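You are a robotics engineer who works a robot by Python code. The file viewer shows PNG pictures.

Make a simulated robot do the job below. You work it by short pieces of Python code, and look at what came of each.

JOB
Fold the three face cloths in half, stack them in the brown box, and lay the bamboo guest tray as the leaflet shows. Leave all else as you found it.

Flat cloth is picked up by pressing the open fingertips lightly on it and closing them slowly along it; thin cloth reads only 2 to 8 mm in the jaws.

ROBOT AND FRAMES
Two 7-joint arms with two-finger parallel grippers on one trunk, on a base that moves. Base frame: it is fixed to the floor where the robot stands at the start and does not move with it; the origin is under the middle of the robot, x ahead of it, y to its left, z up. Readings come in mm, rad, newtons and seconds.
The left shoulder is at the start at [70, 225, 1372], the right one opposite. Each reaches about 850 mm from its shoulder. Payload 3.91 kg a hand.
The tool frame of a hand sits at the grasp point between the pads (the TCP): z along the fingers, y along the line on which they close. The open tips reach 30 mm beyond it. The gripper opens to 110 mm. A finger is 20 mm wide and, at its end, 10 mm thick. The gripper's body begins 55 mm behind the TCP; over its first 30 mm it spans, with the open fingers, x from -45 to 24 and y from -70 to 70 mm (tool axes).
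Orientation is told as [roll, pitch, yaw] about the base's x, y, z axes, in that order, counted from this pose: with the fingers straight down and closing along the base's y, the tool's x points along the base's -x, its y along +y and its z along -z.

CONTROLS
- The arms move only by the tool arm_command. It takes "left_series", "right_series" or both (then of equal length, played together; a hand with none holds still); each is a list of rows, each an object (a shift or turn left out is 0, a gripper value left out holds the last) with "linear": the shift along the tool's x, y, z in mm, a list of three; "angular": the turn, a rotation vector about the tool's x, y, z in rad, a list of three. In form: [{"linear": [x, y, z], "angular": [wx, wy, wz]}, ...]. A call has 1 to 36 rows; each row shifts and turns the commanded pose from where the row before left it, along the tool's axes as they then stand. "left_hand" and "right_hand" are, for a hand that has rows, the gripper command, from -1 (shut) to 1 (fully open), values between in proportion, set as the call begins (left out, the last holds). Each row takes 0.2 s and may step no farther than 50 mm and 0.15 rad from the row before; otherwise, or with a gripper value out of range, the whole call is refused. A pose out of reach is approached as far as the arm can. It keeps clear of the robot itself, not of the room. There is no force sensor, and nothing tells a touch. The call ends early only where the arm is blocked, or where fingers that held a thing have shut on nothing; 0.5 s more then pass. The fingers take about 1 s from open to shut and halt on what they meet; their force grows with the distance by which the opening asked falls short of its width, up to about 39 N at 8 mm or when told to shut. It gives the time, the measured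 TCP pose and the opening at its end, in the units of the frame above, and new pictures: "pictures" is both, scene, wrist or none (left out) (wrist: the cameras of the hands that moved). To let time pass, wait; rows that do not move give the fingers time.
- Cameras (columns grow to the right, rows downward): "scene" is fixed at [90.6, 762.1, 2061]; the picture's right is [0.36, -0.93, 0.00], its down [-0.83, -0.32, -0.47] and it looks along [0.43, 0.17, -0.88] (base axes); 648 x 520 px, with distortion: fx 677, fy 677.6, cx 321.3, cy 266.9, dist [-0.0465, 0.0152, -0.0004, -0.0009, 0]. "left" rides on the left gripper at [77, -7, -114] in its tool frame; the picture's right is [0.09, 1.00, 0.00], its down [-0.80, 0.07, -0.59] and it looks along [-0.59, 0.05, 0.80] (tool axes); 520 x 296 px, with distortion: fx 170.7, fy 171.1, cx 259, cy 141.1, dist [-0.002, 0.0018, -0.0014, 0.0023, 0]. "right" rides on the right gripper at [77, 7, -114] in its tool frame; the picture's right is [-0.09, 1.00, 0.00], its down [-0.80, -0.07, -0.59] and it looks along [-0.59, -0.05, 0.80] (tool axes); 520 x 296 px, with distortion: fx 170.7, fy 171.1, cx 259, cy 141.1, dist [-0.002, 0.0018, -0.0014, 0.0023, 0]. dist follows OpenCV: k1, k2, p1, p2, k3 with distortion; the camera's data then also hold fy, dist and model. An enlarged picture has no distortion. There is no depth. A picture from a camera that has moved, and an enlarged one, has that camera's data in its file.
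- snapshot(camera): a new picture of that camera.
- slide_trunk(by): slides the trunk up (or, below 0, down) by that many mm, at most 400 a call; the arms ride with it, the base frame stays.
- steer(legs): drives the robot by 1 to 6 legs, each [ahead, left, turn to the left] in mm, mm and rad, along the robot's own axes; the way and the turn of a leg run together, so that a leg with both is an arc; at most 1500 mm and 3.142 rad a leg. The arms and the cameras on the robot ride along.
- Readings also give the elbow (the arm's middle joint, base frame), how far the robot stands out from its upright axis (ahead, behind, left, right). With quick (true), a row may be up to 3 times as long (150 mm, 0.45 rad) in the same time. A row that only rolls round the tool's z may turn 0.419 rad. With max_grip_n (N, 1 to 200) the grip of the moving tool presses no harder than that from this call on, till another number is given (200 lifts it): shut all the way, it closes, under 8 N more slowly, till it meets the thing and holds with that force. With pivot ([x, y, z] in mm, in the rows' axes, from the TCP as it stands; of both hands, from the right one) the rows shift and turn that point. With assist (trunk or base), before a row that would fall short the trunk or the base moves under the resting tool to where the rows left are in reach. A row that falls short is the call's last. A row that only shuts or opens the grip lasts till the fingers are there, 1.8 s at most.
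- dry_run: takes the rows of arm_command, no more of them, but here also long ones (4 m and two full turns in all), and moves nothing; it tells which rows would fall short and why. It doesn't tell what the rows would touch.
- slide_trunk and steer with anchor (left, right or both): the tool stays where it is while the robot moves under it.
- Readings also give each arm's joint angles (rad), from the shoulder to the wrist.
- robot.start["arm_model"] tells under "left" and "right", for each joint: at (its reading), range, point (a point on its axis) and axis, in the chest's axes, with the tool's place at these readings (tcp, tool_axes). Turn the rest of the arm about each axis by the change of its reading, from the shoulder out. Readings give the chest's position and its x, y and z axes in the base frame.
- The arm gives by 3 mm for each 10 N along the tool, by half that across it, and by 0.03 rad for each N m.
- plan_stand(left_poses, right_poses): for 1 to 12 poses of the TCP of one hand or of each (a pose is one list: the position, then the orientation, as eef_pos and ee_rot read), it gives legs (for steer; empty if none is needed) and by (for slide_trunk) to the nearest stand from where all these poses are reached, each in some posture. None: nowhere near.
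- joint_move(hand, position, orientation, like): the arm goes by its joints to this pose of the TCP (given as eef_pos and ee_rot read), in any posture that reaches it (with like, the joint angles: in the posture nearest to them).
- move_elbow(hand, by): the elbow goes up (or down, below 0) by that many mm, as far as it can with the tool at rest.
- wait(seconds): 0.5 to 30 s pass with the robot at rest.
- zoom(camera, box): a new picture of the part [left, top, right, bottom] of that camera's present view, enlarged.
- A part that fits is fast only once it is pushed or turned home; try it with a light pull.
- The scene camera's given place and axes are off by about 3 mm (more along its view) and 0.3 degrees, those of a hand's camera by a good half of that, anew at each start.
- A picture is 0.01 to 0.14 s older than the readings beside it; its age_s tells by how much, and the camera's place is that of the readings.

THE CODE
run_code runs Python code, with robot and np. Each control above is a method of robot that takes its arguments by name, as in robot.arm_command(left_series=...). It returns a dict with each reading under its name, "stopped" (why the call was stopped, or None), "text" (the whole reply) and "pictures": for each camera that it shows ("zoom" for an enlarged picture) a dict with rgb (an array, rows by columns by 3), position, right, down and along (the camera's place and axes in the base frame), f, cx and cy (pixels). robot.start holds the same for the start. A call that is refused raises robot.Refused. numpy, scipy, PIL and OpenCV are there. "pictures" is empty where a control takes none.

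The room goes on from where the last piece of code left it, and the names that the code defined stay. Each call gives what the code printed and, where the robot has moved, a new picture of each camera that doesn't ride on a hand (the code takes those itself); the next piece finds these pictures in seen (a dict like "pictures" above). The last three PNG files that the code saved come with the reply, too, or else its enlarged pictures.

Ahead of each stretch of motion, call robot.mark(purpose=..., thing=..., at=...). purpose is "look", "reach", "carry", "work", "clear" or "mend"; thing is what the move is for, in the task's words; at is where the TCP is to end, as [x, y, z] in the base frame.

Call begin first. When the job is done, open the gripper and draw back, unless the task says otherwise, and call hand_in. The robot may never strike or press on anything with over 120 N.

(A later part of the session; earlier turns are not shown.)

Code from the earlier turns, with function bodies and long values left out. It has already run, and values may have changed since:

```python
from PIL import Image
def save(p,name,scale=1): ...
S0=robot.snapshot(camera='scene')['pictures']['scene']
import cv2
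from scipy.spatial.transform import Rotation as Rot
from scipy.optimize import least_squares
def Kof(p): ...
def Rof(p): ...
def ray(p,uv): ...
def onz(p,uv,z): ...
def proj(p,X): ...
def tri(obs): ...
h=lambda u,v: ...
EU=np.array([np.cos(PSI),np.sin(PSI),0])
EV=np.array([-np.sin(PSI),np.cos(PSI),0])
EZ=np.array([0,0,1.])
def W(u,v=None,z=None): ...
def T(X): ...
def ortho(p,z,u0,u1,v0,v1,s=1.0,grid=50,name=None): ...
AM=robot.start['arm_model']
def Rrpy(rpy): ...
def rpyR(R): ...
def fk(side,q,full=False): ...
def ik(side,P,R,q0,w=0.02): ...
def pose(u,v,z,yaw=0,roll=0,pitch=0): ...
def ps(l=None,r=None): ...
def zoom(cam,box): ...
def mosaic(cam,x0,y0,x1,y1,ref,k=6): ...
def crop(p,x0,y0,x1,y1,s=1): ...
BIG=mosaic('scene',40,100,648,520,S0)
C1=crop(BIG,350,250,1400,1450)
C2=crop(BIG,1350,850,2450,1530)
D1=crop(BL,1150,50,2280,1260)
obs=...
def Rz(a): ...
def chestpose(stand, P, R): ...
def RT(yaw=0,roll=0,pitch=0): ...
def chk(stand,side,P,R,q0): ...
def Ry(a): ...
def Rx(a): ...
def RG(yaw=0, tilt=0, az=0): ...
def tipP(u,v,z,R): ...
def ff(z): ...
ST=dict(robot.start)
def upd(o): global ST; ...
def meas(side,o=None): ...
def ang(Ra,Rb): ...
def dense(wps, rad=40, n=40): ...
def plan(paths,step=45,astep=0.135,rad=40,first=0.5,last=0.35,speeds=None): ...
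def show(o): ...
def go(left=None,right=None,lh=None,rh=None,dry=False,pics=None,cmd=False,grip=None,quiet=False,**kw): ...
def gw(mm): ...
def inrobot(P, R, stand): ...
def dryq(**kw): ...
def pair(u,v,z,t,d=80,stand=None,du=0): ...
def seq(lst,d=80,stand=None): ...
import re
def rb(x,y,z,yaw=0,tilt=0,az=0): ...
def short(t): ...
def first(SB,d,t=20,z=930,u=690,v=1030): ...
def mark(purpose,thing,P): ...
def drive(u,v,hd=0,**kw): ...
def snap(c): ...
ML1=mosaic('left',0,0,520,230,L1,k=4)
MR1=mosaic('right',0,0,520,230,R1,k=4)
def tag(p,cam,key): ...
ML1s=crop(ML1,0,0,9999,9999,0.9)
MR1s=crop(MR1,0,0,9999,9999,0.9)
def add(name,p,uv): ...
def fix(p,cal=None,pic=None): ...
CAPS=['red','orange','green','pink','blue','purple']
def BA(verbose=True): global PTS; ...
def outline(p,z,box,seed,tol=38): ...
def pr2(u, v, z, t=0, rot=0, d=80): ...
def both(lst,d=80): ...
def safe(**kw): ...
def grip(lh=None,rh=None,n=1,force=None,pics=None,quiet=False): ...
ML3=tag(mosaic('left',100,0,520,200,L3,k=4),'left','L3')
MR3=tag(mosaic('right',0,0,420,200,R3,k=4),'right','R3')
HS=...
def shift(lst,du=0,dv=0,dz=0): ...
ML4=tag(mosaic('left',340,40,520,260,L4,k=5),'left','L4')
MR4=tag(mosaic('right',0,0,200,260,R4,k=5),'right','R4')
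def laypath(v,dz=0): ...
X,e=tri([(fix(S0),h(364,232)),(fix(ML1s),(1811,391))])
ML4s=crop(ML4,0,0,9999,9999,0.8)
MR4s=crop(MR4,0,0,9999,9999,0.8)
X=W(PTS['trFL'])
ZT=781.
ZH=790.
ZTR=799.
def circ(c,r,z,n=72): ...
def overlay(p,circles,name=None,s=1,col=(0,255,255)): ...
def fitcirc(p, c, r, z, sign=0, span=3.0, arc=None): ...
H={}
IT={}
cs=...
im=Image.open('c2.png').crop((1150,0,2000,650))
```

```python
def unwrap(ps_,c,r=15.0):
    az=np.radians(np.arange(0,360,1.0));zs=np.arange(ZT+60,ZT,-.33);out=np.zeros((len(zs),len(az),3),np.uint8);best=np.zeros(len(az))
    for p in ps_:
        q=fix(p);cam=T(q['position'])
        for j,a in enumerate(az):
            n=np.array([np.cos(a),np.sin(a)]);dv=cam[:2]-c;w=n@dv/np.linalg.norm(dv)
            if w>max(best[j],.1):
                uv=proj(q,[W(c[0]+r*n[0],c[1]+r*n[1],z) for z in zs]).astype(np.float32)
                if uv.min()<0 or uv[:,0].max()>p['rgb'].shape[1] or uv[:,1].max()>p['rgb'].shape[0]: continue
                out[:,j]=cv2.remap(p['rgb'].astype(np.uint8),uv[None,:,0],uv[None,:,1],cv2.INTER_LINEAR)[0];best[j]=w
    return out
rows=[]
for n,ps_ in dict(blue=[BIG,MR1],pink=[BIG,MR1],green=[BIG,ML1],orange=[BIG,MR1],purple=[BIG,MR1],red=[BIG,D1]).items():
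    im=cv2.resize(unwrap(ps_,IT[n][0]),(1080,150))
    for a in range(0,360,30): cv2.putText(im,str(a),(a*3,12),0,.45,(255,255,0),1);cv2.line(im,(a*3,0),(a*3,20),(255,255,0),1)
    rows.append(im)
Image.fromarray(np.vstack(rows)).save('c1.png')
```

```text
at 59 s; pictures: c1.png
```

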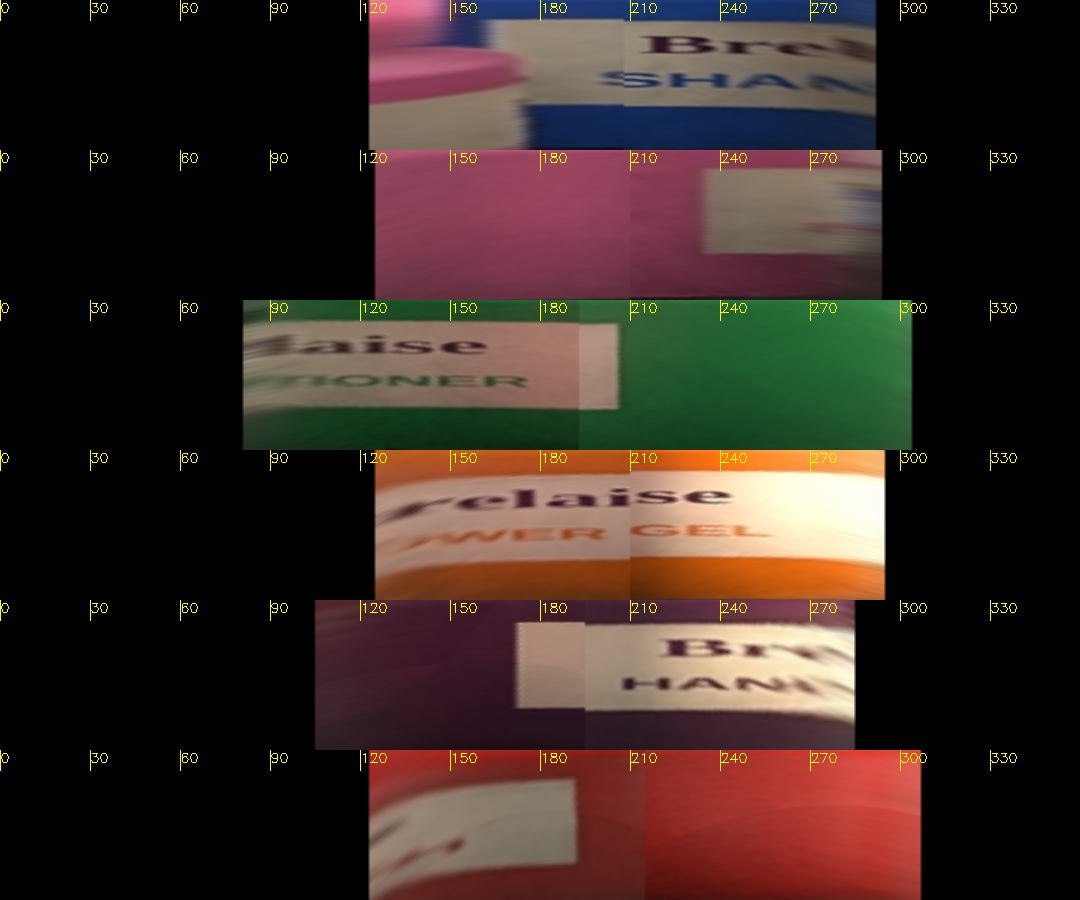

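```python
def leafview(p,name,v0,v1,s0,s1,sc):
    q=fix(p);o0=np.array([1016.,0,782]);up=np.array([np.sin(np.radians(30.5)),0,np.cos(np.radians(30.5))])
    S,V=np.meshgrid(np.arange(s1,s0,-1/sc),np.arange(v1,v0,-1/sc),indexing='ij')
    X=(o0[0]+S*up[0])[...,None]*EU+V[...,None]*EV+(o0[2]+S*up[2])[...,None]*EZ
    c=(X-q['position'])@Rof(q).T
    im=cv2.remap(p['rgb'].astype(np.uint8),(c[...,0]/c[...,2]*p['f']+p['cx']).astype(np.float32),(c[...,1]/c[...,2]*p['f']+p['cy']).astype(np.float32),cv2.INTER_CUBIC)
    Image.fromarray(im).save(name)
leafview(ML3,'c1.png',490,790,5,180,5);leafview(MR3,'c2.png',385,620,80,260,6)
```

```text
at 59 s; pictures: c1.png, c2.png
```

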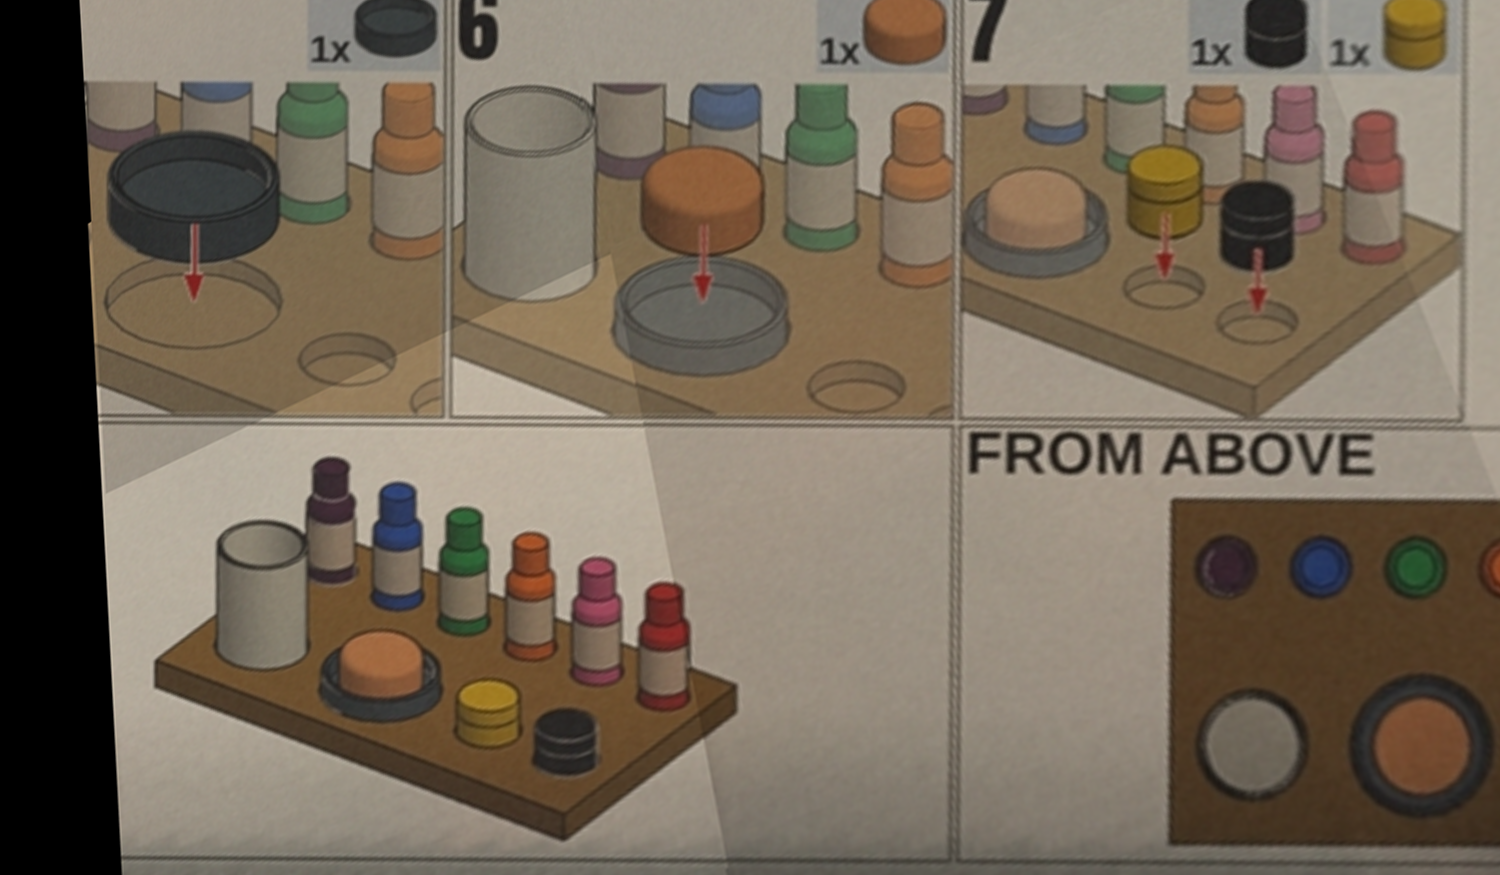

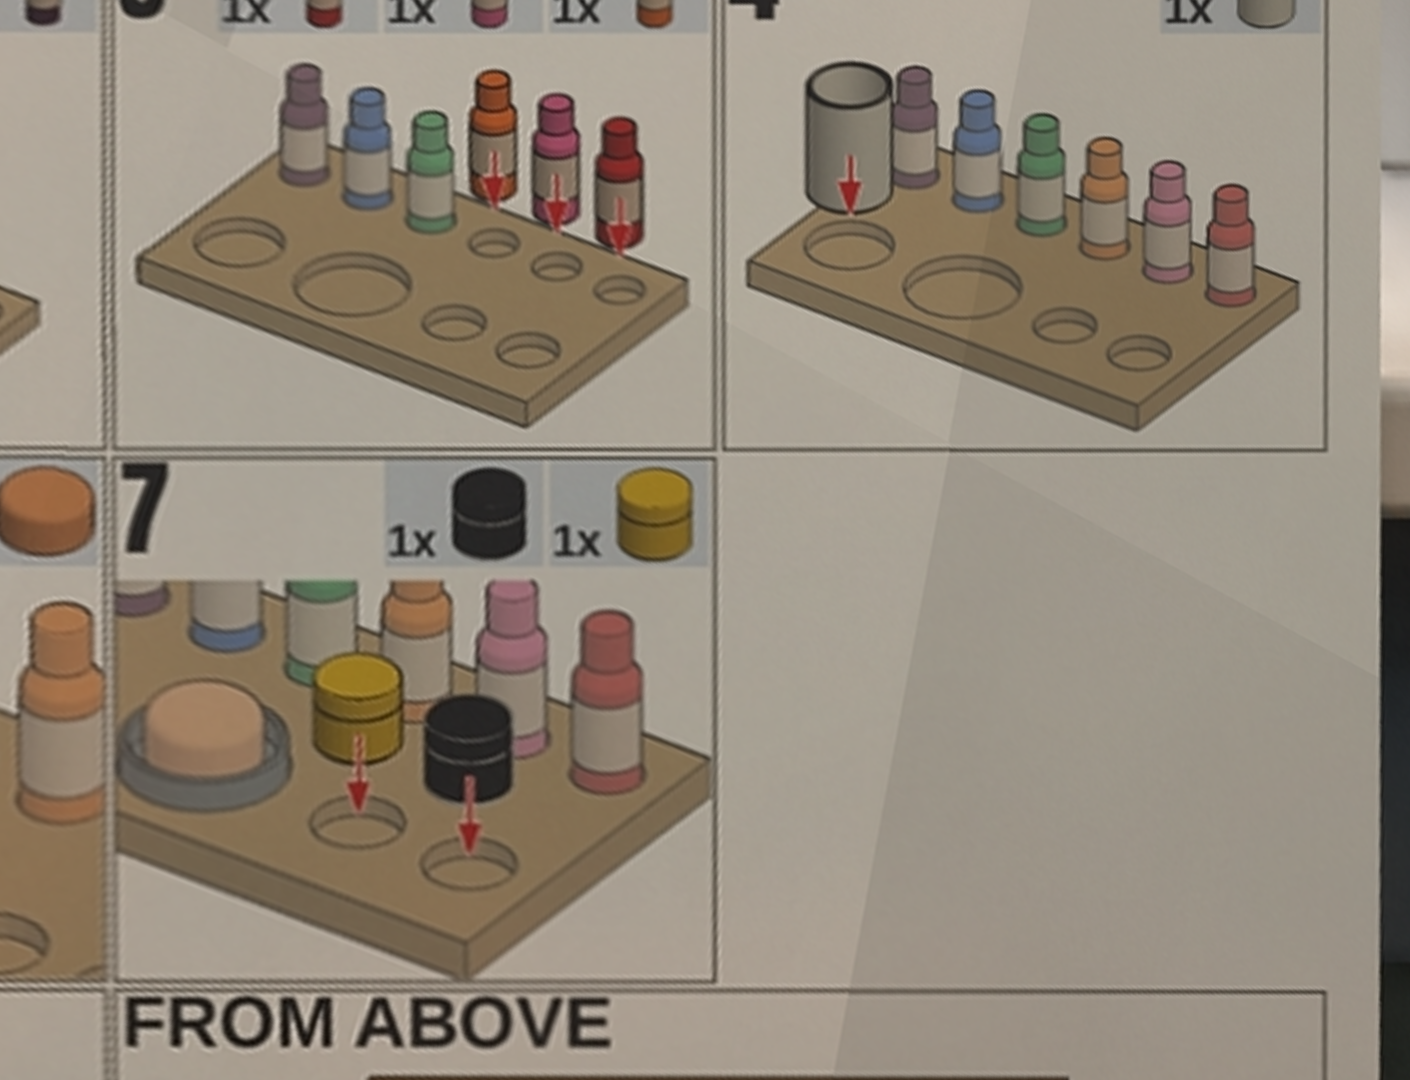

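```python
def G(c,z,yaw,tilt=0): return (np.array([c[0],c[1],z],float),RG(0,tilt) if False else Rz(np.radians(yaw))@RG(0,tilt))
# name: (hole, pick yaw, place yaw, tilt, TCP height above the item's foot)
JOB=[('green','h3',-90,-8,0,55),('blue','h2',10,-81,25,56),('purple','h1',0,-100,0,55),('red','h6',-100,-4,0,55),('pink','h5',45,-118,0,55),('orange','h4',-105,-105,0,55),
('tumb','hT',-90,-90,0,72),('dish','hD',0,-70,0,41),('soap','hD',-80,-80,0,44),('lip','hL',-85,-85,0,44),('cream','hC',-85,-85,0,44)]
def emu(w,stand):
    P,R=inrobot(w[0],w[1],(stand[0],stand[1],stand[2]));P=P+[0,0,ST['chest position'][2]-stand[3]];return P,R
def tour(j,up=100):
    n,hh,y0,y1,t,g=j;c=IT[n][0];k=H[hh][0]
    return [G(c,ZT+g+up,y0,t),G(c,ZT+g,y0,t),G(c,ZT+g+up,y0,t),G(k,ZH+g+up,y1,t),G(k,ZH+g,y1,t),G(k,ZH+g+up,y1,t)]
def rawdry(wps):
    cur=meas('left');rows=[]
    for P,R in wps:
        rows.append(dict(linear=[float(x) for x in cur[1].T@(P-cur[0])],angular=[float(x) for x in Rot.from_matrix(cur[1].T@R).as_rotvec()]));cur=(P,R)
    return short(robot.dry_run(left_series=rows)['text'])
for stand in [(460,760,0,1190),(460,760,-0.2,1190),(450,800,-0.3,1220)]:
    print('STAND',stand)
    for j in JOB:
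        print('  ',j[0],rawdry([emu(w,stand) for w in [G(IT['green'][0],930,-90)]+tour(j)])[:230])
```

```text
STAND (460, 760, 0, 1190)
   green every row is in reach
   blue every row is in reach
   purple every row is in reach
   red left hand would fall short: row 2, 3, 4, 5, 6, 7 (row 2: joint 4, 5 at its end (1 is at the shoulder); short by 214.0 mm and 0.122 rad; no clear posture reaches the last pose from here; it does with the base 0.0 mm ahead and -100.
   pink left hand would fall short: row 5, 6, 7 (row 5: the arm would meet the robot's body; short by 43.0 mm and 0.227 rad; no clear posture reaches the last pose from here; it does with the base 100.0 mm ahead and 0.0 to the left; it do
   orange every row is in reach
   tumb every row is in reach
   dish every row is in reach
   soap every row is in reach
   lip every row is in reach
   cream left hand would fall short: row 5, 6, 7 (row 5: the arm would meet the robot's body; short by 42.0 mm and 0.0 rad; no clear posture reaches the last pose from here; it does with the base -71.0 mm ahead and -71.0 to the left)
STAND (460, 760, -0.2, 1190)
   green left hand would fall short: row 5, 6, 7 (row 5: joint 1, 2 at its end (1 is at the shoulder); short by 103.0 mm and 0.314 rad; another posture of the arm reaches the last pose)
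   blue every row is in reach
   purple left hand would fall short: row 2, 3, 4, 5, 6, 7 (row 2: joint 1, 7 at its end (1 is at the shoulder); short by 5.0 mm and 0.035 rad; another posture of the arm reaches the last pose)
   red left hand would fall short: row 2, 3, 4, 5, 6, 7 (row 2: joint 4, 5 at its end (1 is at the shoulder); short by 255.0 mm and 0.122 rad; another posture of the arm reaches the last pose)
   pink left hand would fall short: row 3, 5, 6, 7 (row 3: joint 1, 7 at its end (1 is at the shoulder); short by 29.0 mm and 0.0 rad; another posture of the arm reaches the last pose)
   orange left hand would fall short: row 5, 6, 7 (row 5: joint 1, 2 at its end (1 is at the shoulder); short by 155.0 mm and 0.0 rad; another posture of the arm reaches the last pose)
   tumb left hand would fall short: row 6, 7 (row 6: joint 1, 2 at its end (1 is at the shoulder); short by 63.0 mm and 0.0 rad; another posture of the arm reaches the last pose)
   dish left hand would fall short: row 2, 3, 4, 5, 6, 7 (row 2: joint 1, 2 at its end (1 is at the shoulder); short by 22.0 mm and 0.087 rad; another posture of the arm reaches the last pose)
   soap left hand would fall short: row 5, 6, 7 (row 5: joint 1, 2 at its end (1 is at the shoulder); short by 105.0 mm and 0.0 rad; another posture of the arm reaches the last pose)
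   lip left hand would fall short: row 5, 6, 7 (row 5: joint 1, 2 at its end (1 is at the shoulder); short by 177.0 mm and 0.0 rad; another posture of the arm reaches the last pose)
   cream left hand would fall short: row 5, 6, 7 (row 5: joint 1, 2 at its end (1 is at the shoulder); short by 287.0 mm and 0.0 rad; another posture of the arm reaches the last pose)
STAND (450, 800, -0.3, 1220)
   green left hand would fall short: row 5, 6, 7 (row 5: joint 1, 2 at its end (1 is at the shoulder); short by 109.0 mm and 0.332 rad; another posture of the arm reaches the last pose)
   blue every row is in reach
   purple left hand would fall short: row 2, 3, 4, 5, 6, 7 (row 2: joint 1, 7 at its end (1 is at the shoulder); short by 15.0 mm and 0.105 rad; another posture of the arm reaches the last pose)
   red left hand would fall short: row 2, 3, 4, 5, 6, 7 (row 2: joint 4, 5 at its end (1 is at the shoulder); short by 265.0 mm and 0.14 rad; no clear posture reaches the last pose from here; it does with the base 0.0 mm ahead and -100.0
   pink left hand would fall short: row 3, 5, 6, 7 (row 3: joint 1, 7 at its end (1 is at the shoulder); short by 43.0 mm and 0.0 rad; another posture of the arm reaches the last pose)
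   orange left hand would fall short: row 2, 5, 6, 7 (row 2: joint 5 at its end (1 is at the shoulder); short by 41.0 mm and 0.07 rad; another posture of the arm reaches the last pose)
   tumb left hand would fall short: row 6, 7 (row 6: joint 1, 2 at its end (1 is at the shoulder); short by 88.0 mm and 0.0 rad; another posture of the arm reaches the last pose)
   dish left hand would fall short: row 2, 3, 4, 5, 6, 7 (row 2: joint 5 at its end (1 is at the shoulder); short by 261.0 mm and 1.169 rad; another posture of the arm reaches the last pose)
   soap left hand would fall short: row 2, 5, 6, 7 (row 2: joint 5 at its end (1 is at the shoulder); short by 109.0 mm and 0.087 rad; another posture of the arm reaches the last pose)
   lip left hand would fall short: row 5, 6, 7 (row 5: joint 5 at its end (1 is at the shoulder); short by 475.0 mm and 0.0 rad; another posture of the arm reaches the last pose)
   cream left hand would fall short: row 2, 3, 5, 6, 7 (row 2: joint 5 at its end (1 is at the shoulder); short by 187.0 mm and 0.052 rad; another posture of the arm reaches the last pose)
at 59 s; pictures: scene
```

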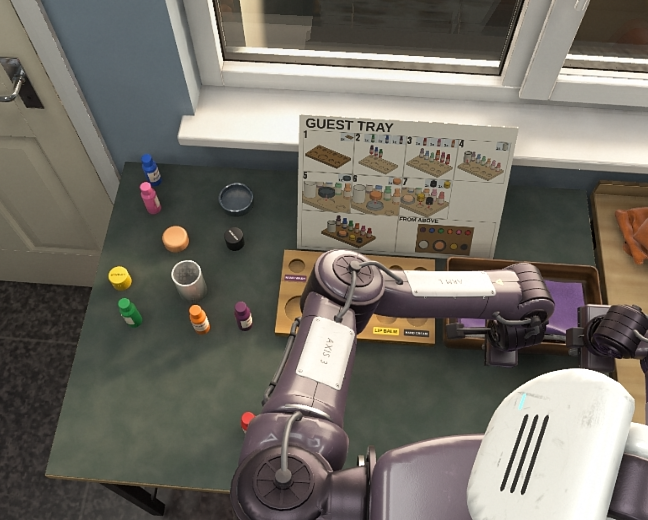

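```python
import time
def rawdry(wps,side='left'):
    cur=meas(side);rows=[]
    for P,R in wps:
        rows.append(dict(linear=[float(x) for x in cur[1].T@(P-cur[0])],angular=[float(x) for x in Rot.from_matrix(cur[1].T@R).as_rotvec()]));cur=(P,R)
    return short(robot.dry_run(**{side+'_series':rows})['text'])
J={j[0]:j for j in JOB}
t0=time.time()
for stand in [(460,700,0,1190),(460,720,0,1230),(460,730,-0.1,1230),(460,680,0,1230)]:
    print('STAND',stand)
    for n in('green','blue','purple','pink','dish','lip','cream'):
        print('  ',n,rawdry([emu(w,stand) for w in [G(IT['green'][0],930,-90)]+tour(J[n],90)])[:170])
print(time.time()-t0)
```

```text
STAND (460, 700, 0, 1190)
   green left hand would fall short: row 1, 2, 4 (row 1: joint 3, 5 at its end (1 is at the shoulder); short by 31.0 mm and 0.017 rad; another posture of the arm reaches the last 
   blue left hand would fall short: row 1 (row 1: joint 3, 5 at its end (1 is at the shoulder); short by 31.0 mm and 0.017 rad; another posture of the arm reaches the last pose)
   purple left hand would fall short: row 1, 2 (row 1: joint 3, 5 at its end (1 is at the shoulder); short by 31.0 mm and 0.017 rad; another posture of the arm reaches the last pos
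   pink left hand would fall short: row 1, 2 (row 1: joint 3, 5 at its end (1 is at the shoulder); short by 31.0 mm and 0.017 rad; another posture of the arm reaches the last pos
   dish left hand would fall short: row 1 (row 1: joint 3, 5 at its end (1 is at the shoulder); short by 31.0 mm and 0.017 rad; another posture of the arm reaches the last pose)
   lip left hand would fall short: row 1 (row 1: joint 3, 5 at its end (1 is at the shoulder); short by 31.0 mm and 0.017 rad; another posture of the arm reaches the last pose)
   cream left hand would fall short: row 1 (row 1: joint 3, 5 at its end (1 is at the shoulder); short by 31.0 mm and 0.017 rad; another posture of the arm reaches the last pose)
STAND (460, 720, 0, 1230)
   green every row is in reach
   blue every row is in reach
   purple every row is in reach
   pink every row is in reach
   dish every row is in reach
   lip every row is in reach
   cream every row is in reach
STAND (460, 730, -0.1, 1230)
   green every row is in reach
   blue every row is in reach
   purple every row is in reach
   pink every row is in reach
   dish every row is in reach
   lip every row is in reach
   cream every row is in reach
STAND (460, 680, 0, 1230)
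   green every row is in reach
   blue every row is in reach
   purple every row is in reach
   pink left hand would fall short: row 2, 3, 4 (row 2: joint 3 at its end (1 is at the shoulder); short by 6.0 mm and 0.035 rad; another posture of the arm reaches the last pose
   dish every row is in reach
   lip every row is in reach
   cream every row is in reach
4.460594177246094
at 59 s; pictures: scene
```

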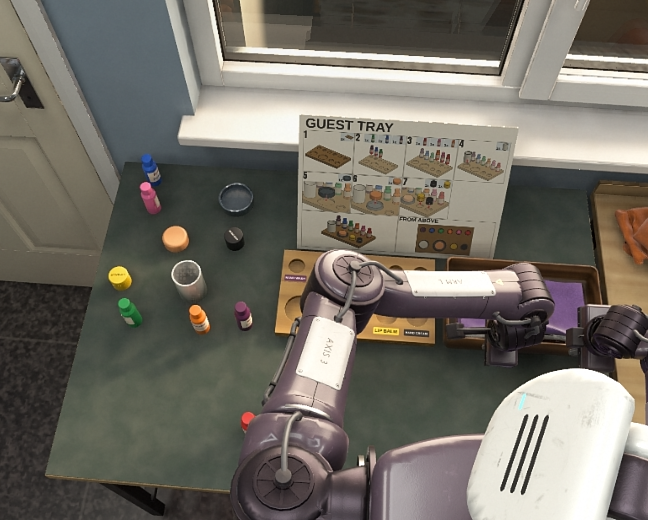

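```python
SC=(460,728,-0.05,1228)
pre=[G(IT['green'][0],930,-90),G(H['h1'][0],935,-100)]
for y0,t in [(-180,20),(-180,30),(-180,40),(-150,30),(-200,30),(-120,30),(-100,0),(-150,0)]:
    print(y0,t,rawdry([emu(w,SC) for w in pre+tour(('red','h6',y0,y0+96,t,56),70)])[:200])
for st in [(460,728,-0.05,1372),(400,728,-0.05,1372),(360,728,-0.05,1372),(330,728,-0.05,1372)]:
  for y0 in(0,-40,90):
    c=IT['red'][0]
    print('right',st,y0,rawdry([emu(w,st) for w in [G(c,910,y0),G(c,836,y0)]],'right')[:150])
```

```text
-180 20 left hand would fall short: row 2, 3, 4, 5, 6, 7, 8 (row 2: joint 5 at its end (1 is at the shoulder); short by 345.0 mm and 0.175 rad; another posture of the arm reaches the last pose)
-180 30 left hand would fall short: row 2, 3, 4, 5, 6, 7, 8 (row 2: joint 5 at its end (1 is at the shoulder); short by 345.0 mm and 0.175 rad; another posture of the arm reaches the last pose)
-180 40 left hand would fall short: row 2, 3, 4, 5, 6, 7, 8 (row 2: joint 5 at its end (1 is at the shoulder); short by 345.0 mm and 0.175 rad; another posture of the arm reaches the last pose)
-150 30 left hand would fall short: row 2, 3, 4, 5, 6, 7, 8 (row 2: joint 5 at its end (1 is at the shoulder); short by 345.0 mm and 0.175 rad; another posture of the arm reaches the last pose)
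-200 30 left hand would fall short: row 2, 3, 4, 5, 6, 7, 8 (row 2: joint 5 at its end (1 is at the shoulder); short by 345.0 mm and 0.175 rad; another posture of the arm reaches the last pose)
-120 30 left hand would fall short: row 2, 3, 4, 5, 6, 7, 8 (row 2: joint 5 at its end (1 is at the shoulder); short by 345.0 mm and 0.175 rad; another posture of the arm reaches the last pose)
-100 0 left hand would fall short: row 2, 3, 4, 5, 6, 7, 8 (row 2: joint 5 at its end (1 is at the shoulder); short by 345.0 mm and 0.175 rad; no clear posture reaches the last pose from here; it does with t
-150 0 left hand would fall short: row 2, 3, 4, 5, 6, 7, 8 (row 2: joint 5 at its end (1 is at the shoulder); short by 345.0 mm and 0.175 rad; no clear posture reaches the last pose from here; it does with t
right (460, 728, -0.05, 1372) 0 every row is in reach
right (460, 728, -0.05, 1372) -40 every row is in reach
right (460, 728, -0.05, 1372) 90 every row is in reach
right (400, 728, -0.05, 1372) 0 right hand would fall short: row 1, 2 (row 1: the arm would meet the other arm; short by 365.0 mm and 1.204 rad; another posture of the arm reaches th
right (400, 728, -0.05, 1372) -40 right hand would fall short: row 1, 2 (row 1: the arm would meet the other arm; short by 368.0 mm and 1.763 rad; another posture of the arm reaches th
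right (400, 728, -0.05, 1372) 90 right hand would fall short: row 1, 2 (row 1: the arm would meet the other arm; short by 353.0 mm and 0.209 rad; another posture of the arm reaches th
right (360, 728, -0.05, 1372) 0 right hand would fall short: row 1, 2 (row 1: the arm would meet the other arm; short by 356.0 mm and 1.222 rad; another posture of the arm reaches th
right (360, 728, -0.05, 1372) -40 right hand would fall short: row 1, 2 (row 1: the arm would meet the other arm; short by 359.0 mm and 1.78 rad; the last pose is in reach with the tru
right (360, 728, -0.05, 1372) 90 right hand would fall short: row 1, 2 (row 1: the arm would meet the other arm; short by 349.0 mm and 0.227 rad; another posture of the arm reaches th
right (330, 728, -0.05, 1372) 0 right hand would fall short: row 1, 2 (row 1: the arm would meet the other arm; short by 350.0 mm and 1.239 rad; the last pose is in reach with the tr
right (330, 728, -0.05, 1372) -40 right hand would fall short: row 1, 2 (row 1: the arm would meet the other arm; short by 353.0 mm and 1.798 rad; the last pose is in reach with the tr
right (330, 728, -0.05, 1372) 90 right hand would fall short: row 1, 2 (row 1: the arm would meet the other arm; short by 343.0 mm and 0.227 rad; the last pose is in reach with the tr
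at 59 s; pictures: scene
```

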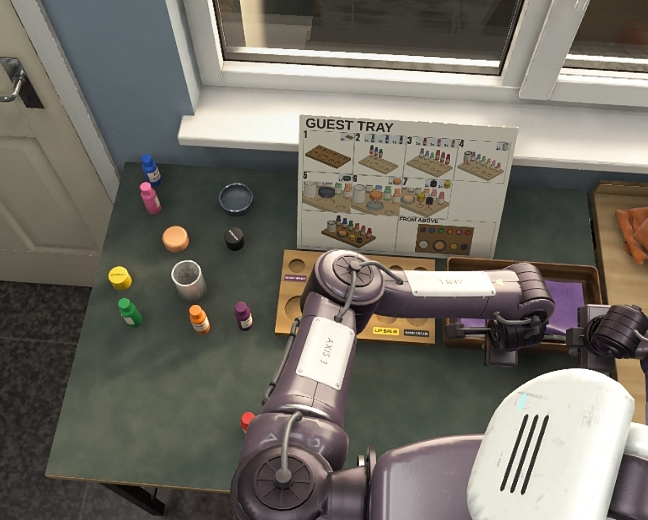

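```python
def swivel(side,q):
    P,Rt,pts,ax=fk(side,q,True);S=pts[1];E=pts[3];Wp=pts[5];n=(Wp-S)/np.linalg.norm(Wp-S)
    dn=np.array([0,0,-1.]);dn=dn-n*(dn@n);dn/=np.linalg.norm(dn);out=np.cross(n,dn)*(1 if side=='left' else -1)
    e=E-S;return np.degrees(np.arctan2(e@out,e@dn))
def iks(side,P,R,sw,q0):
    lo=np.array([r[0] for r in AM[side]['range']]);hi=np.array([r[1] for r in AM[side]['range']])
    def f(q):
        p,r=fk(side,q);return np.r_[(p-P)/10,Rot.from_matrix(r@R.T).as_rotvec()*30,(swivel(side,q)-sw)/30]
    s=least_squares(f,np.clip(q0,lo+.01,hi-.01),bounds=(lo,hi),xtol=1e-4,ftol=1e-4,max_nfev=60);return s.x,s.cost
print('now',swivel('left',ST['left_joint angles']),swivel('right',ST['right_joint angles']))
SC=(460,728,-0.05,1262)
for nm,w in [('green hov',G(IT['green'][0],930,-90)),('h3 hov',G(H['h3'][0],930,-8)),('blue',G(IT['blue'][0],837,10,25)),('h1 hov',G(H['h1'][0],930,-100)),('purple hov',G(IT['purple'][0],930,0)),('pink',G(IT['pink'][0],836,45)),('h5 hov',G(H['h5'][0],930,-118)),('dish',G(IT['dish'][0],822,0)),('hC hov',G(H['hC'][0],900,-85))]:
    p,r=chestpose((SC[0],SC[1],SC[3],SC[2]),*w);print(nm);q=np.array([.8,.5,-.8,1.4,-.6,-1.3,0])
    for sw in(30,50,70,90):
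        q,c=iks('left',p,r,sw,q);print('    ',sw,q.round(2),round(c,3))
```

```text
now 101.46029232363271 12.58510961621961
green hov
     30 [-0.26  1.44  0.11  1.97 -1.47 -0.17  0.42] 2.623
     50 [-0.25  1.45  0.1   1.97 -1.47 -0.17  0.42] 1.323
     70 [-0.24  1.45  0.08  1.97 -1.47 -0.17  0.42] 0.464
     90 [-0.23  1.45  0.07  1.97 -1.47 -0.17  0.42] 0.045
h3 hov
     30 [ 0.53 -0.08 -0.7   1.44  0.72 -2.01 -0.1 ] 0.178
     50 [ 0.54 -0.08 -0.71  1.44  0.74 -2.01 -0.11] 0.79
     70 [ 0.54 -0.08 -0.72  1.44  0.75 -2.01 -0.12] 1.838
     90 [ 0.54 -0.07 -0.73  1.43  0.77 -2.01 -0.13] 3.324
blue
     30 [ 0.8   0.43  0.    0.57 -0.5  -0.9   0.45] 0.0
     50 [ 0.88  0.49 -0.24  0.48 -0.65 -0.76  0.71] 0.0
     70 [ 0.97  0.53 -0.5   0.41 -0.74 -0.61  0.9 ] 0.0
     90 [ 1.05  0.54 -0.74  0.34 -0.79 -0.46  1.07] 0.0
h1 hov
     30 [ 0.34  0.   -0.38  1.68  0.3  -2.01 -1.61] 0.363
     50 [ 0.35  0.02 -0.41  1.67  0.38 -2.01 -1.66] 1.092
     70 [ 0.36  0.04 -0.44  1.67  0.43 -2.01 -1.69] 2.235
     90 [ 0.37  0.05 -0.46  1.67  0.47 -2.01 -1.71] 3.8
purple hov
     30 [-0.19  0.1  -0.16  2.24  0.15 -2.01  0.09] 1.399
     50 [-0.18  0.15 -0.2   2.24  0.25 -2.01  0.05] 2.146
     70 [-0.17  0.2  -0.24  2.24  0.33 -2.01  0.02] 3.276
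     90 [-0.16  0.23 -0.27  2.24  0.41 -2.01 -0.  ] 4.796
pink
     30 [ 0.89  0.41  0.14  0.46 -0.71 -1.36  1.12] 0.0
     50 [ 0.97  0.44  0.02  0.33 -0.82 -1.26  1.25] 0.0
     70 [ 1.03  0.45 -0.06  0.25 -0.87 -1.19  1.3 ] 0.0
     90 [ 1.07  0.46 -0.13  0.18 -0.88 -1.14  1.32] 0.0
h5 hov
     30 [ 1.01 -0.4  -0.34  0.51 -1.47 -1.48 -0.03] 3.02
     50 [ 1.04 -0.4  -0.38  0.47 -1.47 -1.43 -0.02] 3.014
     70 [ 1.09 -0.4  -0.44  0.41 -1.47 -1.34  0.  ] 3.273
     90 [ 1.15 -0.4  -0.54  0.36 -1.47 -1.22  0.02] 3.711
dish
     30 [ 0.92  0.16 -0.07  0.46 -0.68 -1.33  0.63] 0.0
     50 [ 1.    0.18 -0.17  0.34 -0.8  -1.24  0.76] 0.0
     70 [ 1.06  0.18 -0.24  0.25 -0.84 -1.16  0.82] 0.0
     90 [ 1.1   0.17 -0.29  0.19 -0.86 -1.11  0.84] 0.0
hC hov
     30 [ 0.61 -0.36 -1.15  1.12  1.29 -2.01 -1.56] 0.128
     50 [ 0.61 -0.36 -1.15  1.13  1.29 -2.01 -1.56] 0.684
     70 [ 0.61 -0.36 -1.15  1.13  1.29 -2.01 -1.56] 1.681
     90 [ 0.61 -0.35 -1.15  1.13  1.29 -2.01 -1.55] 3.119
at 59 s; pictures: none, as the robot has not moved
```

```python
def tour(j,up=90):
    n,hh,y0,y1,t,g=j;c=IT[n][0];k=H[hh][0]
    ua,ub=(up,up) if n in CAPS+['tumb'] else (50,60)
    return [G(c,ZT+g+ua*.7,y0,t),G(c,ZT+g,y0,t),G(c,ZT+g+ua,y0,t),G(k,ZH+g+ub*.9,y1,t),G(k,ZH+g,y1,t),G(k,ZH+g+ub*.7,y1,t)]
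J['blue']=('blue','h2',10,-81,28,56)
chains=[('green','blue'),('blue','purple'),('purple','pink'),('pink','orange'),('orange','tumb','dish'),('dish','soap'),('lip','cream')]
res=[]
for u0,v0,hd,zc in [(465,v,hd,zc) for v in(700,740) for hd in(0,-0.12) for zc in(1240,1270,1300)]:
    st=(u0,v0,hd,zc);bad=[]
    for ch in chains:
        t=rawdry([emu(w,st) for w in [G(IT['green'][0],910,-90)]+sum([tour(J[n]) for n in ch],[])])
        if 'every' not in t: bad.append(ch[0]+':'+re.search(r'row [\d, ]+',t).group(0)[4:18]+re.search(r'\(row \d+: (.{0,22})',t).group(1))
    print(st,bad)
```

```text
(465, 700, 0, 1240) []
(465, 700, 0, 1270) ['purple:9 joint 3 at its end (1 ', 'pink:3 joint 3 at its end (1 ', 'orange:15 joint 3 at its end (1 ']
(465, 700, 0, 1300) ['purple:9, 10 joint 3 at its end (1 ', 'pink:2, 3, 4 joint 3 at its end (1 ', 'orange:14, 15 joint 3 at its end (1 ']
(465, 700, -0.12, 1240) []
(465, 700, -0.12, 1270) []
(465, 700, -0.12, 1300) []
(465, 740, 0, 1240) ['purple:11, 12, 13 the arm would meet the', 'pink:5, 6, 7 the arm would meet the', 'lip:11, 12, 13 the arm would meet the']
(465, 740, 0, 1270) ['purple:11, 12, 13 the arm would meet the', 'pink:5, 6, 7 the arm would meet the', 'orange:15 joint 3 at its end (1 ', 'dish:5 the arm would meet the', 'lip:11, 12, 13 the arm would meet the']
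(465, 740, 0, 1300) ['purple:9, 11, 12, 13 joint 3 at its end (1 ', 'pink:3, 5, 6, 7 joint 3 at its end (1 ', 'orange:14, 15 joint 3 at its end (1 ', 'lip:11, 12, 13 the arm would meet the']
(465, 740, -0.12, 1240) []
(465, 740, -0.12, 1270) []
(465, 740, -0.12, 1300) []
at 59 s; pictures: scene
```

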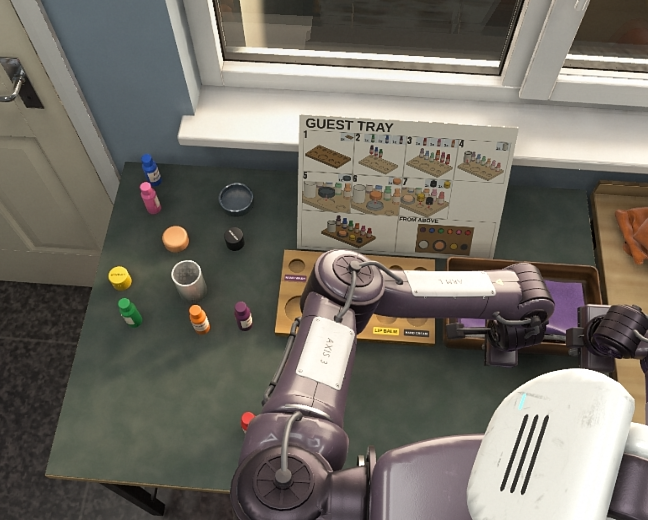

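```python
for SC in [(460,725,-0.13,1275),(455,735,-0.13,1305)]:
  print(SC)
  pre=[G(IT['green'][0],910,-90),G(H['h1'][0],915,-100)]
  for y0,t in [(-180,20),(-180,30),(-150,25),(-200,25),(-100,0),(-150,0),(-190,0),(-50,0)]:
    print(y0,t,rawdry([emu(w,SC) for w in pre+tour(('red','h6',y0,y0+96,t,56),70)])[:200])
```

```text
(460, 725, -0.13, 1275)
-180 20 every row is in reach
-180 30 every row is in reach
-150 25 every row is in reach
-200 25 every row is in reach
-100 0 left hand would fall short: row 3, 4, 5, 6, 7 (row 3: joint 4, 5 at its end (1 is at the shoulder); short by 40.0 mm and 0.0 rad; the last pose is in reach with the trunk moved by -50.0 mm)
-150 0 left hand would fall short: row 3, 4, 5, 6, 7, 8 (row 3: joint 4, 5 at its end (1 is at the shoulder); short by 40.0 mm and 0.105 rad; the last pose is in reach with the trunk moved by -50.0 mm)
-190 0 left hand would fall short: row 3, 4, 5, 6, 7, 8 (row 3: joint 4, 5 at its end (1 is at the shoulder); short by 40.0 mm and 0.175 rad; the last pose is in reach with the trunk moved by -50.0 mm)
-50 0 left hand would fall short: row 3, 4, 5, 6, 7, 8 (row 3: joint 4, 5 at its end (1 is at the shoulder); short by 40.0 mm and 0.105 rad; the last pose is in reach with the trunk moved by -150.0 mm)
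(455, 735, -0.13, 1305)
-180 20 every row is in reach
-180 30 every row is in reach
-150 25 every row is in reach
-200 25 every row is in reach
-100 0 left hand would fall short: row 5, 6, 7, 8 (row 5: the arm would meet the robot's body; short by 19.0 mm and 0.0 rad; the last pose is in reach with the trunk moved by -150.0 mm)
-150 0 left hand would fall short: row 5, 6, 7, 8 (row 5: the arm would meet the robot's body; short by 19.0 mm and 0.0 rad; the last pose is in reach with the trunk moved by -150.0 mm)
-190 0 left hand would fall short: row 5, 6, 7, 8 (row 5: the arm would meet the robot's body; short by 19.0 mm and 0.0 rad; the last pose is in reach with the trunk moved by -150.0 mm)
-50 0 left hand would fall short: row 5, 6, 7, 8 (row 5: the arm would meet the robot's body; short by 18.0 mm and 0.0 rad; no clear posture reaches the last pose from here; it does with the base 100.0 mm a
at 59 s; pictures: scene
```

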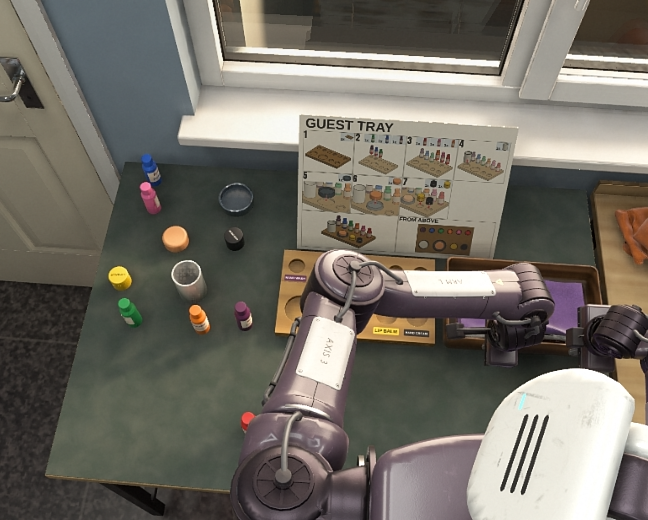

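```python
SC=(460,728,-0.13,1285)
w=emu(G(IT['green'][0],925,-90),SC);print(w[0])
P0,R0_=meas('left')
mark('reach','green bottle',(IT['green'][0][0],IT['green'][0][1],836))
o=safe(left=[(P0+[-25,70,35],R0_),w],lh=gw(52),rad=60,grip=200)
SP=tag(zoom('scene',[430,230,630,390]),'scene','S');save(SP,'c2.png',1.5)
save(zoom('right',[170,60,330,180]),'c1.png',1.5)
```

```text
[ 637.23302644  970.75453995 1011.8       ]
stopped: None clock 63.4
left [ 635.4  970.1 1012. ] w 52.2 err [-1.8 -0.6  0.2] 0.005 q [ 1.43  1.7  -1.78  2.02 -1.25 -0.14  0.43] elbow [ 375. 1047. 1370.]
right [781.9 274.7 920.2] w 18.2 err [0.2 2.7 1.4] 0.007 q [-0.06  0.16  0.16  1.79 -1.13 -1.35 -0.55] elbow [ 405.  246. 1075.]
base [332.3 524.1] 0.01 chest z 1371.4
at 63 s; pictures: scene, c2.png, c1.png
```

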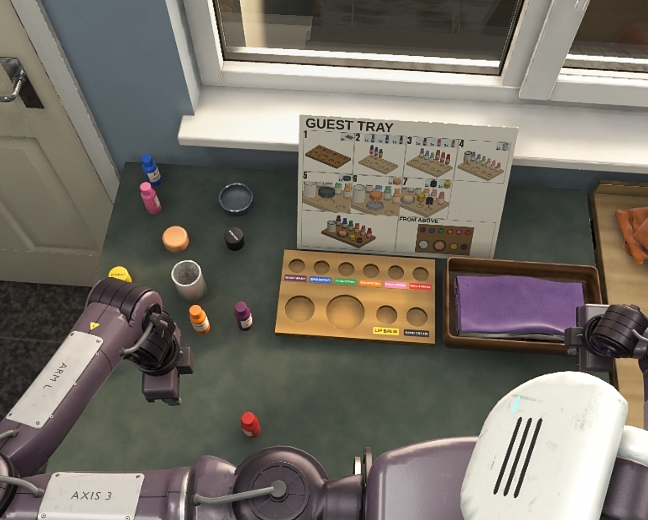

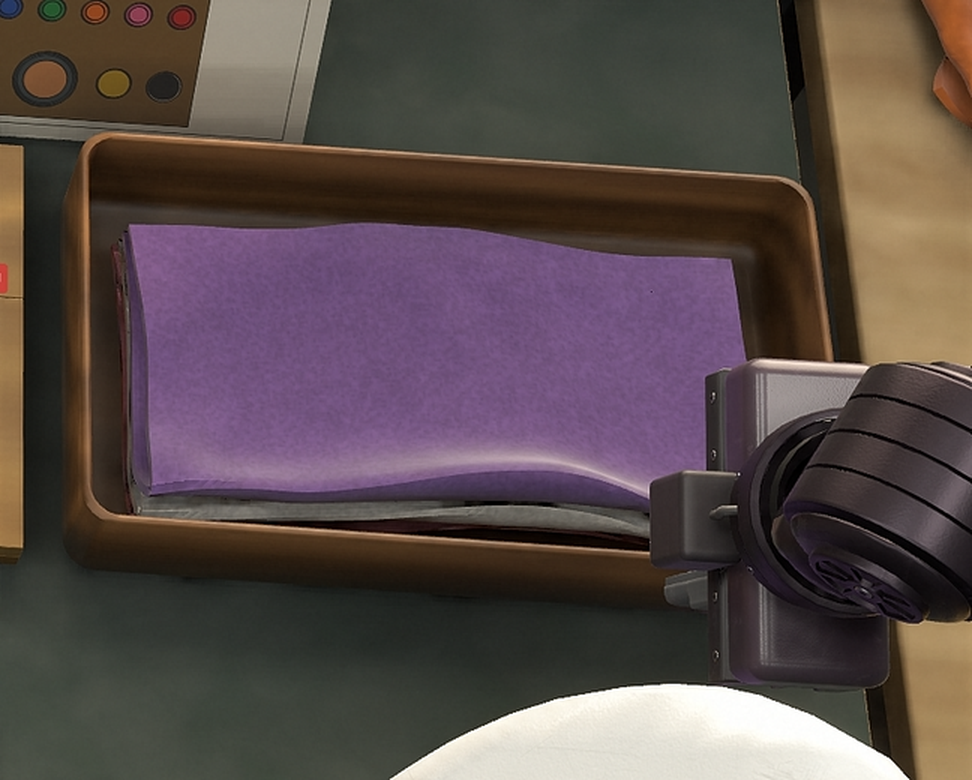

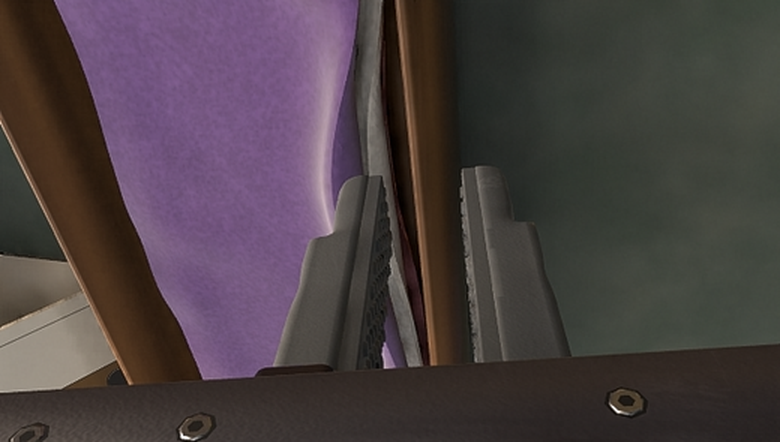

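```python
ZR=tag(zoom('right',[170,60,330,180]),'right','x')
sp=fix(SP);zr=fix(ZR)
sc=[(380,470),(450,461),(500,457),(540,458),(580,466),(620,484)]
rc=[(337,40),(328,80),(320,130),(319,170),(325,205)]
for z in(820,830,840,850):
    print(z,'scene',[tuple(T(onz(sp,np.array(q)/1.5,z)).round()[:2]) for q in sc])
    print(z,'right',[tuple(T(onz(zr,np.array(q)/1.5,z)).round()[:2]) for q in rc])
```

```text
820 scene [(np.float64(847.0), np.float64(373.0)), (np.float64(853.0), np.float64(344.0)), (np.float64(857.0), np.float64(323.0)), (np.float64(857.0), np.float64(307.0)), (np.float64(855.0), np.float64(290.0)), (np.float64(848.0), np.float64(275.0))]
820 right [(np.float64(841.0), np.float64(252.0)), (np.float64(847.0), np.float64(266.0)), (np.float64(854.0), np.float64(285.0)), (np.float64(857.0), np.float64(301.0)), (np.float64(858.0), np.float64(317.0))]
830 scene [(np.float64(843.0), np.float64(376.0)), (np.float64(849.0), np.float64(347.0)), (np.float64(852.0), np.float64(326.0)), (np.float64(853.0), np.float64(310.0)), (np.float64(850.0), np.float64(294.0)), (np.float64(844.0), np.float64(278.0))]
830 right [(np.float64(836.0), np.float64(249.0)), (np.float64(842.0), np.float64(262.0)), (np.float64(848.0), np.float64(280.0)), (np.float64(852.0), np.float64(296.0)), (np.float64(852.0), np.float64(311.0))]
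840 scene [(np.float64(839.0), np.float64(378.0)), (np.float64(845.0), np.float64(350.0)), (np.float64(848.0), np.float64(329.0)), (np.float64(848.0), np.float64(313.0)), (np.float64(846.0), np.float64(297.0)), (np.float64(839.0), np.float64(282.0))]
840 right [(np.float64(832.0), np.float64(247.0)), (np.float64(837.0), np.float64(259.0)), (np.float64(843.0), np.float64(276.0)), (np.float64(847.0), np.float64(291.0)), (np.float64(847.0), np.float64(306.0))]
850 scene [(np.float64(834.0), np.float64(381.0)), (np.float64(840.0), np.float64(352.0)), (np.float64(843.0), np.float64(332.0)), (np.float64(844.0), np.float64(316.0)), (np.float64(842.0), np.float64(300.0)), (np.float64(835.0), np.float64(285.0))]
850 right [(np.float64(827.0), np.float64(244.0)), (np.float64(832.0), np.float64(256.0)), (np.float64(838.0), np.float64(272.0)), (np.float64(841.0), np.float64(286.0)), (np.float64(841.0), np.float64(300.0))]
at 63 s; pictures: 552_zoom.png
```

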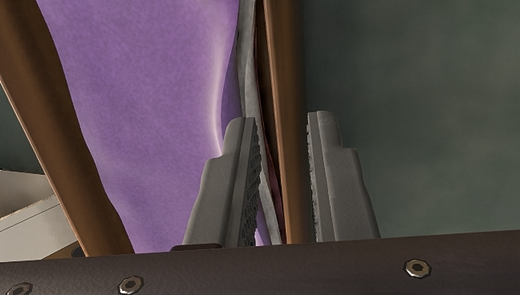

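```python
w=rb(330,-400,1060,90,45);print(w[0])
mark('clear','purple face cloth',w[0])
P0,R0_=meas('right')
o=safe(right=[(P0+[-15,-20,45],RG(90,28)),w],rh=1,rad=40)
if o and not o['stopped']:
    mark('reach','green bottle',(IT['green'][0][0],IT['green'][0][1],836))
    o=drive(458,728,-0.13)
    if not o['stopped']:
        o=upd(robot.slide_trunk(by=-87));show(o)
```

```text
[ 666.30927427  127.40911238 1060.        ]
stopped: None clock 66.1
left [ 635.5  969.8 1012.4] w 52.2 err [-1.7 -1.   0.6] 0.005 q [ 1.43  1.69 -1.78  2.02 -1.25 -0.14  0.43] elbow [ 376. 1047. 1370.]
right [ 664.5  124.9 1058.5] w 110.0 err [-1.8 -2.5 -1.5] 0.006 q [-0.76  0.25  0.89  2.37 -1.08 -0.48 -0.63] elbow [ 213.  206. 1156.]
base [332.3 524.1] 0.01 chest z 1371.7
stopped: None clock 68.5
left [ 820.  1125.8 1011.9] w 52.2  q [ 1.43  1.7  -1.78  2.02 -1.25 -0.14  0.43] elbow [ 573. 1237. 1370.]
right [ 732.9  285.2 1059.1] w 110.0  q [-0.76  0.25  0.89  2.37 -1.08 -0.48 -0.63] elbow [ 297.  426. 1155.]
base [455.6 726.7] -0.128 chest z 1371.7
stopped: None clock 70.1
left [ 819.2 1125.   926.2] w 52.2  q [ 1.44  1.7  -1.79  2.02 -1.25 -0.14  0.43] elbow [ 572. 1238. 1283.]
right [732.5 284.2 972.1] w 110.0  q [-0.76  0.26  0.89  2.37 -1.08 -0.48 -0.63] elbow [ 297.  425. 1069.]
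base [455.5 726.6] -0.128 chest z 1285.1
at 70 s; pictures: scene
```

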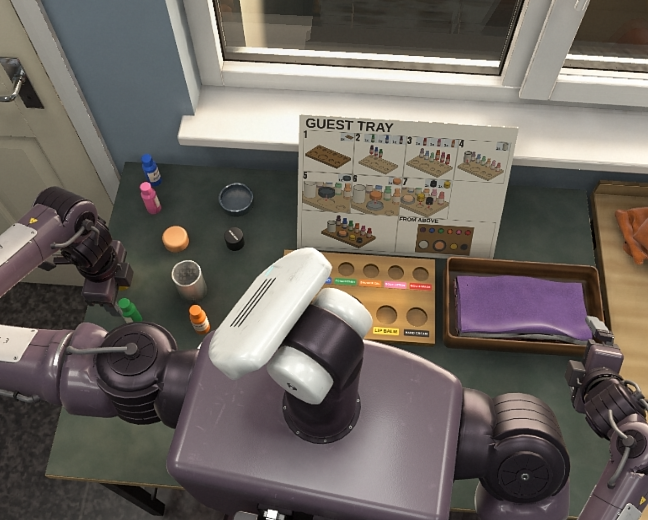

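```python
def bottle_c(c,z0): return [(c,11,z0+85.7),(c,11,z0+66),(c,15,z0+58),(c,15,z0+.5)]
def item_c(n,c,z0):
    if n in CAPS: return bottle_c(c,z0)
    r,hh={'tumb':(28.5,82.4),'dish':(37.3,21.7),'soap':(27,23),'lip':(19.5,33.6),'cream':(19.5,33.6)}[n]
    return [(c,r,z0+hh),(c,r,z0+.5)]
def lookat(P,half=60,cam='left'):
    p=tag(snap(cam),cam,'x');uv=proj(fix(p),W(P))[0];d=(W(P)-p['position'])@p['along'];w=max(half/d*p['f'],44);hh=w*296/520
    x=np.clip(uv[0],w,520-w);y=np.clip(uv[1],hh,296-hh)
    return tag(zoom(cam,[x-w,y-hh,x+w,y+hh]),cam,'x')
c=IT['green'][0];z=lookat((c[0],c[1],830),90)
overlay(z,bottle_c(c,ZT),'c1.png',2)
print(rawdry(tour(J['green'])[1:]+tour(J['blue'])))
```

```text
every row is in reach
at 70 s; pictures: scene, c1.png
```

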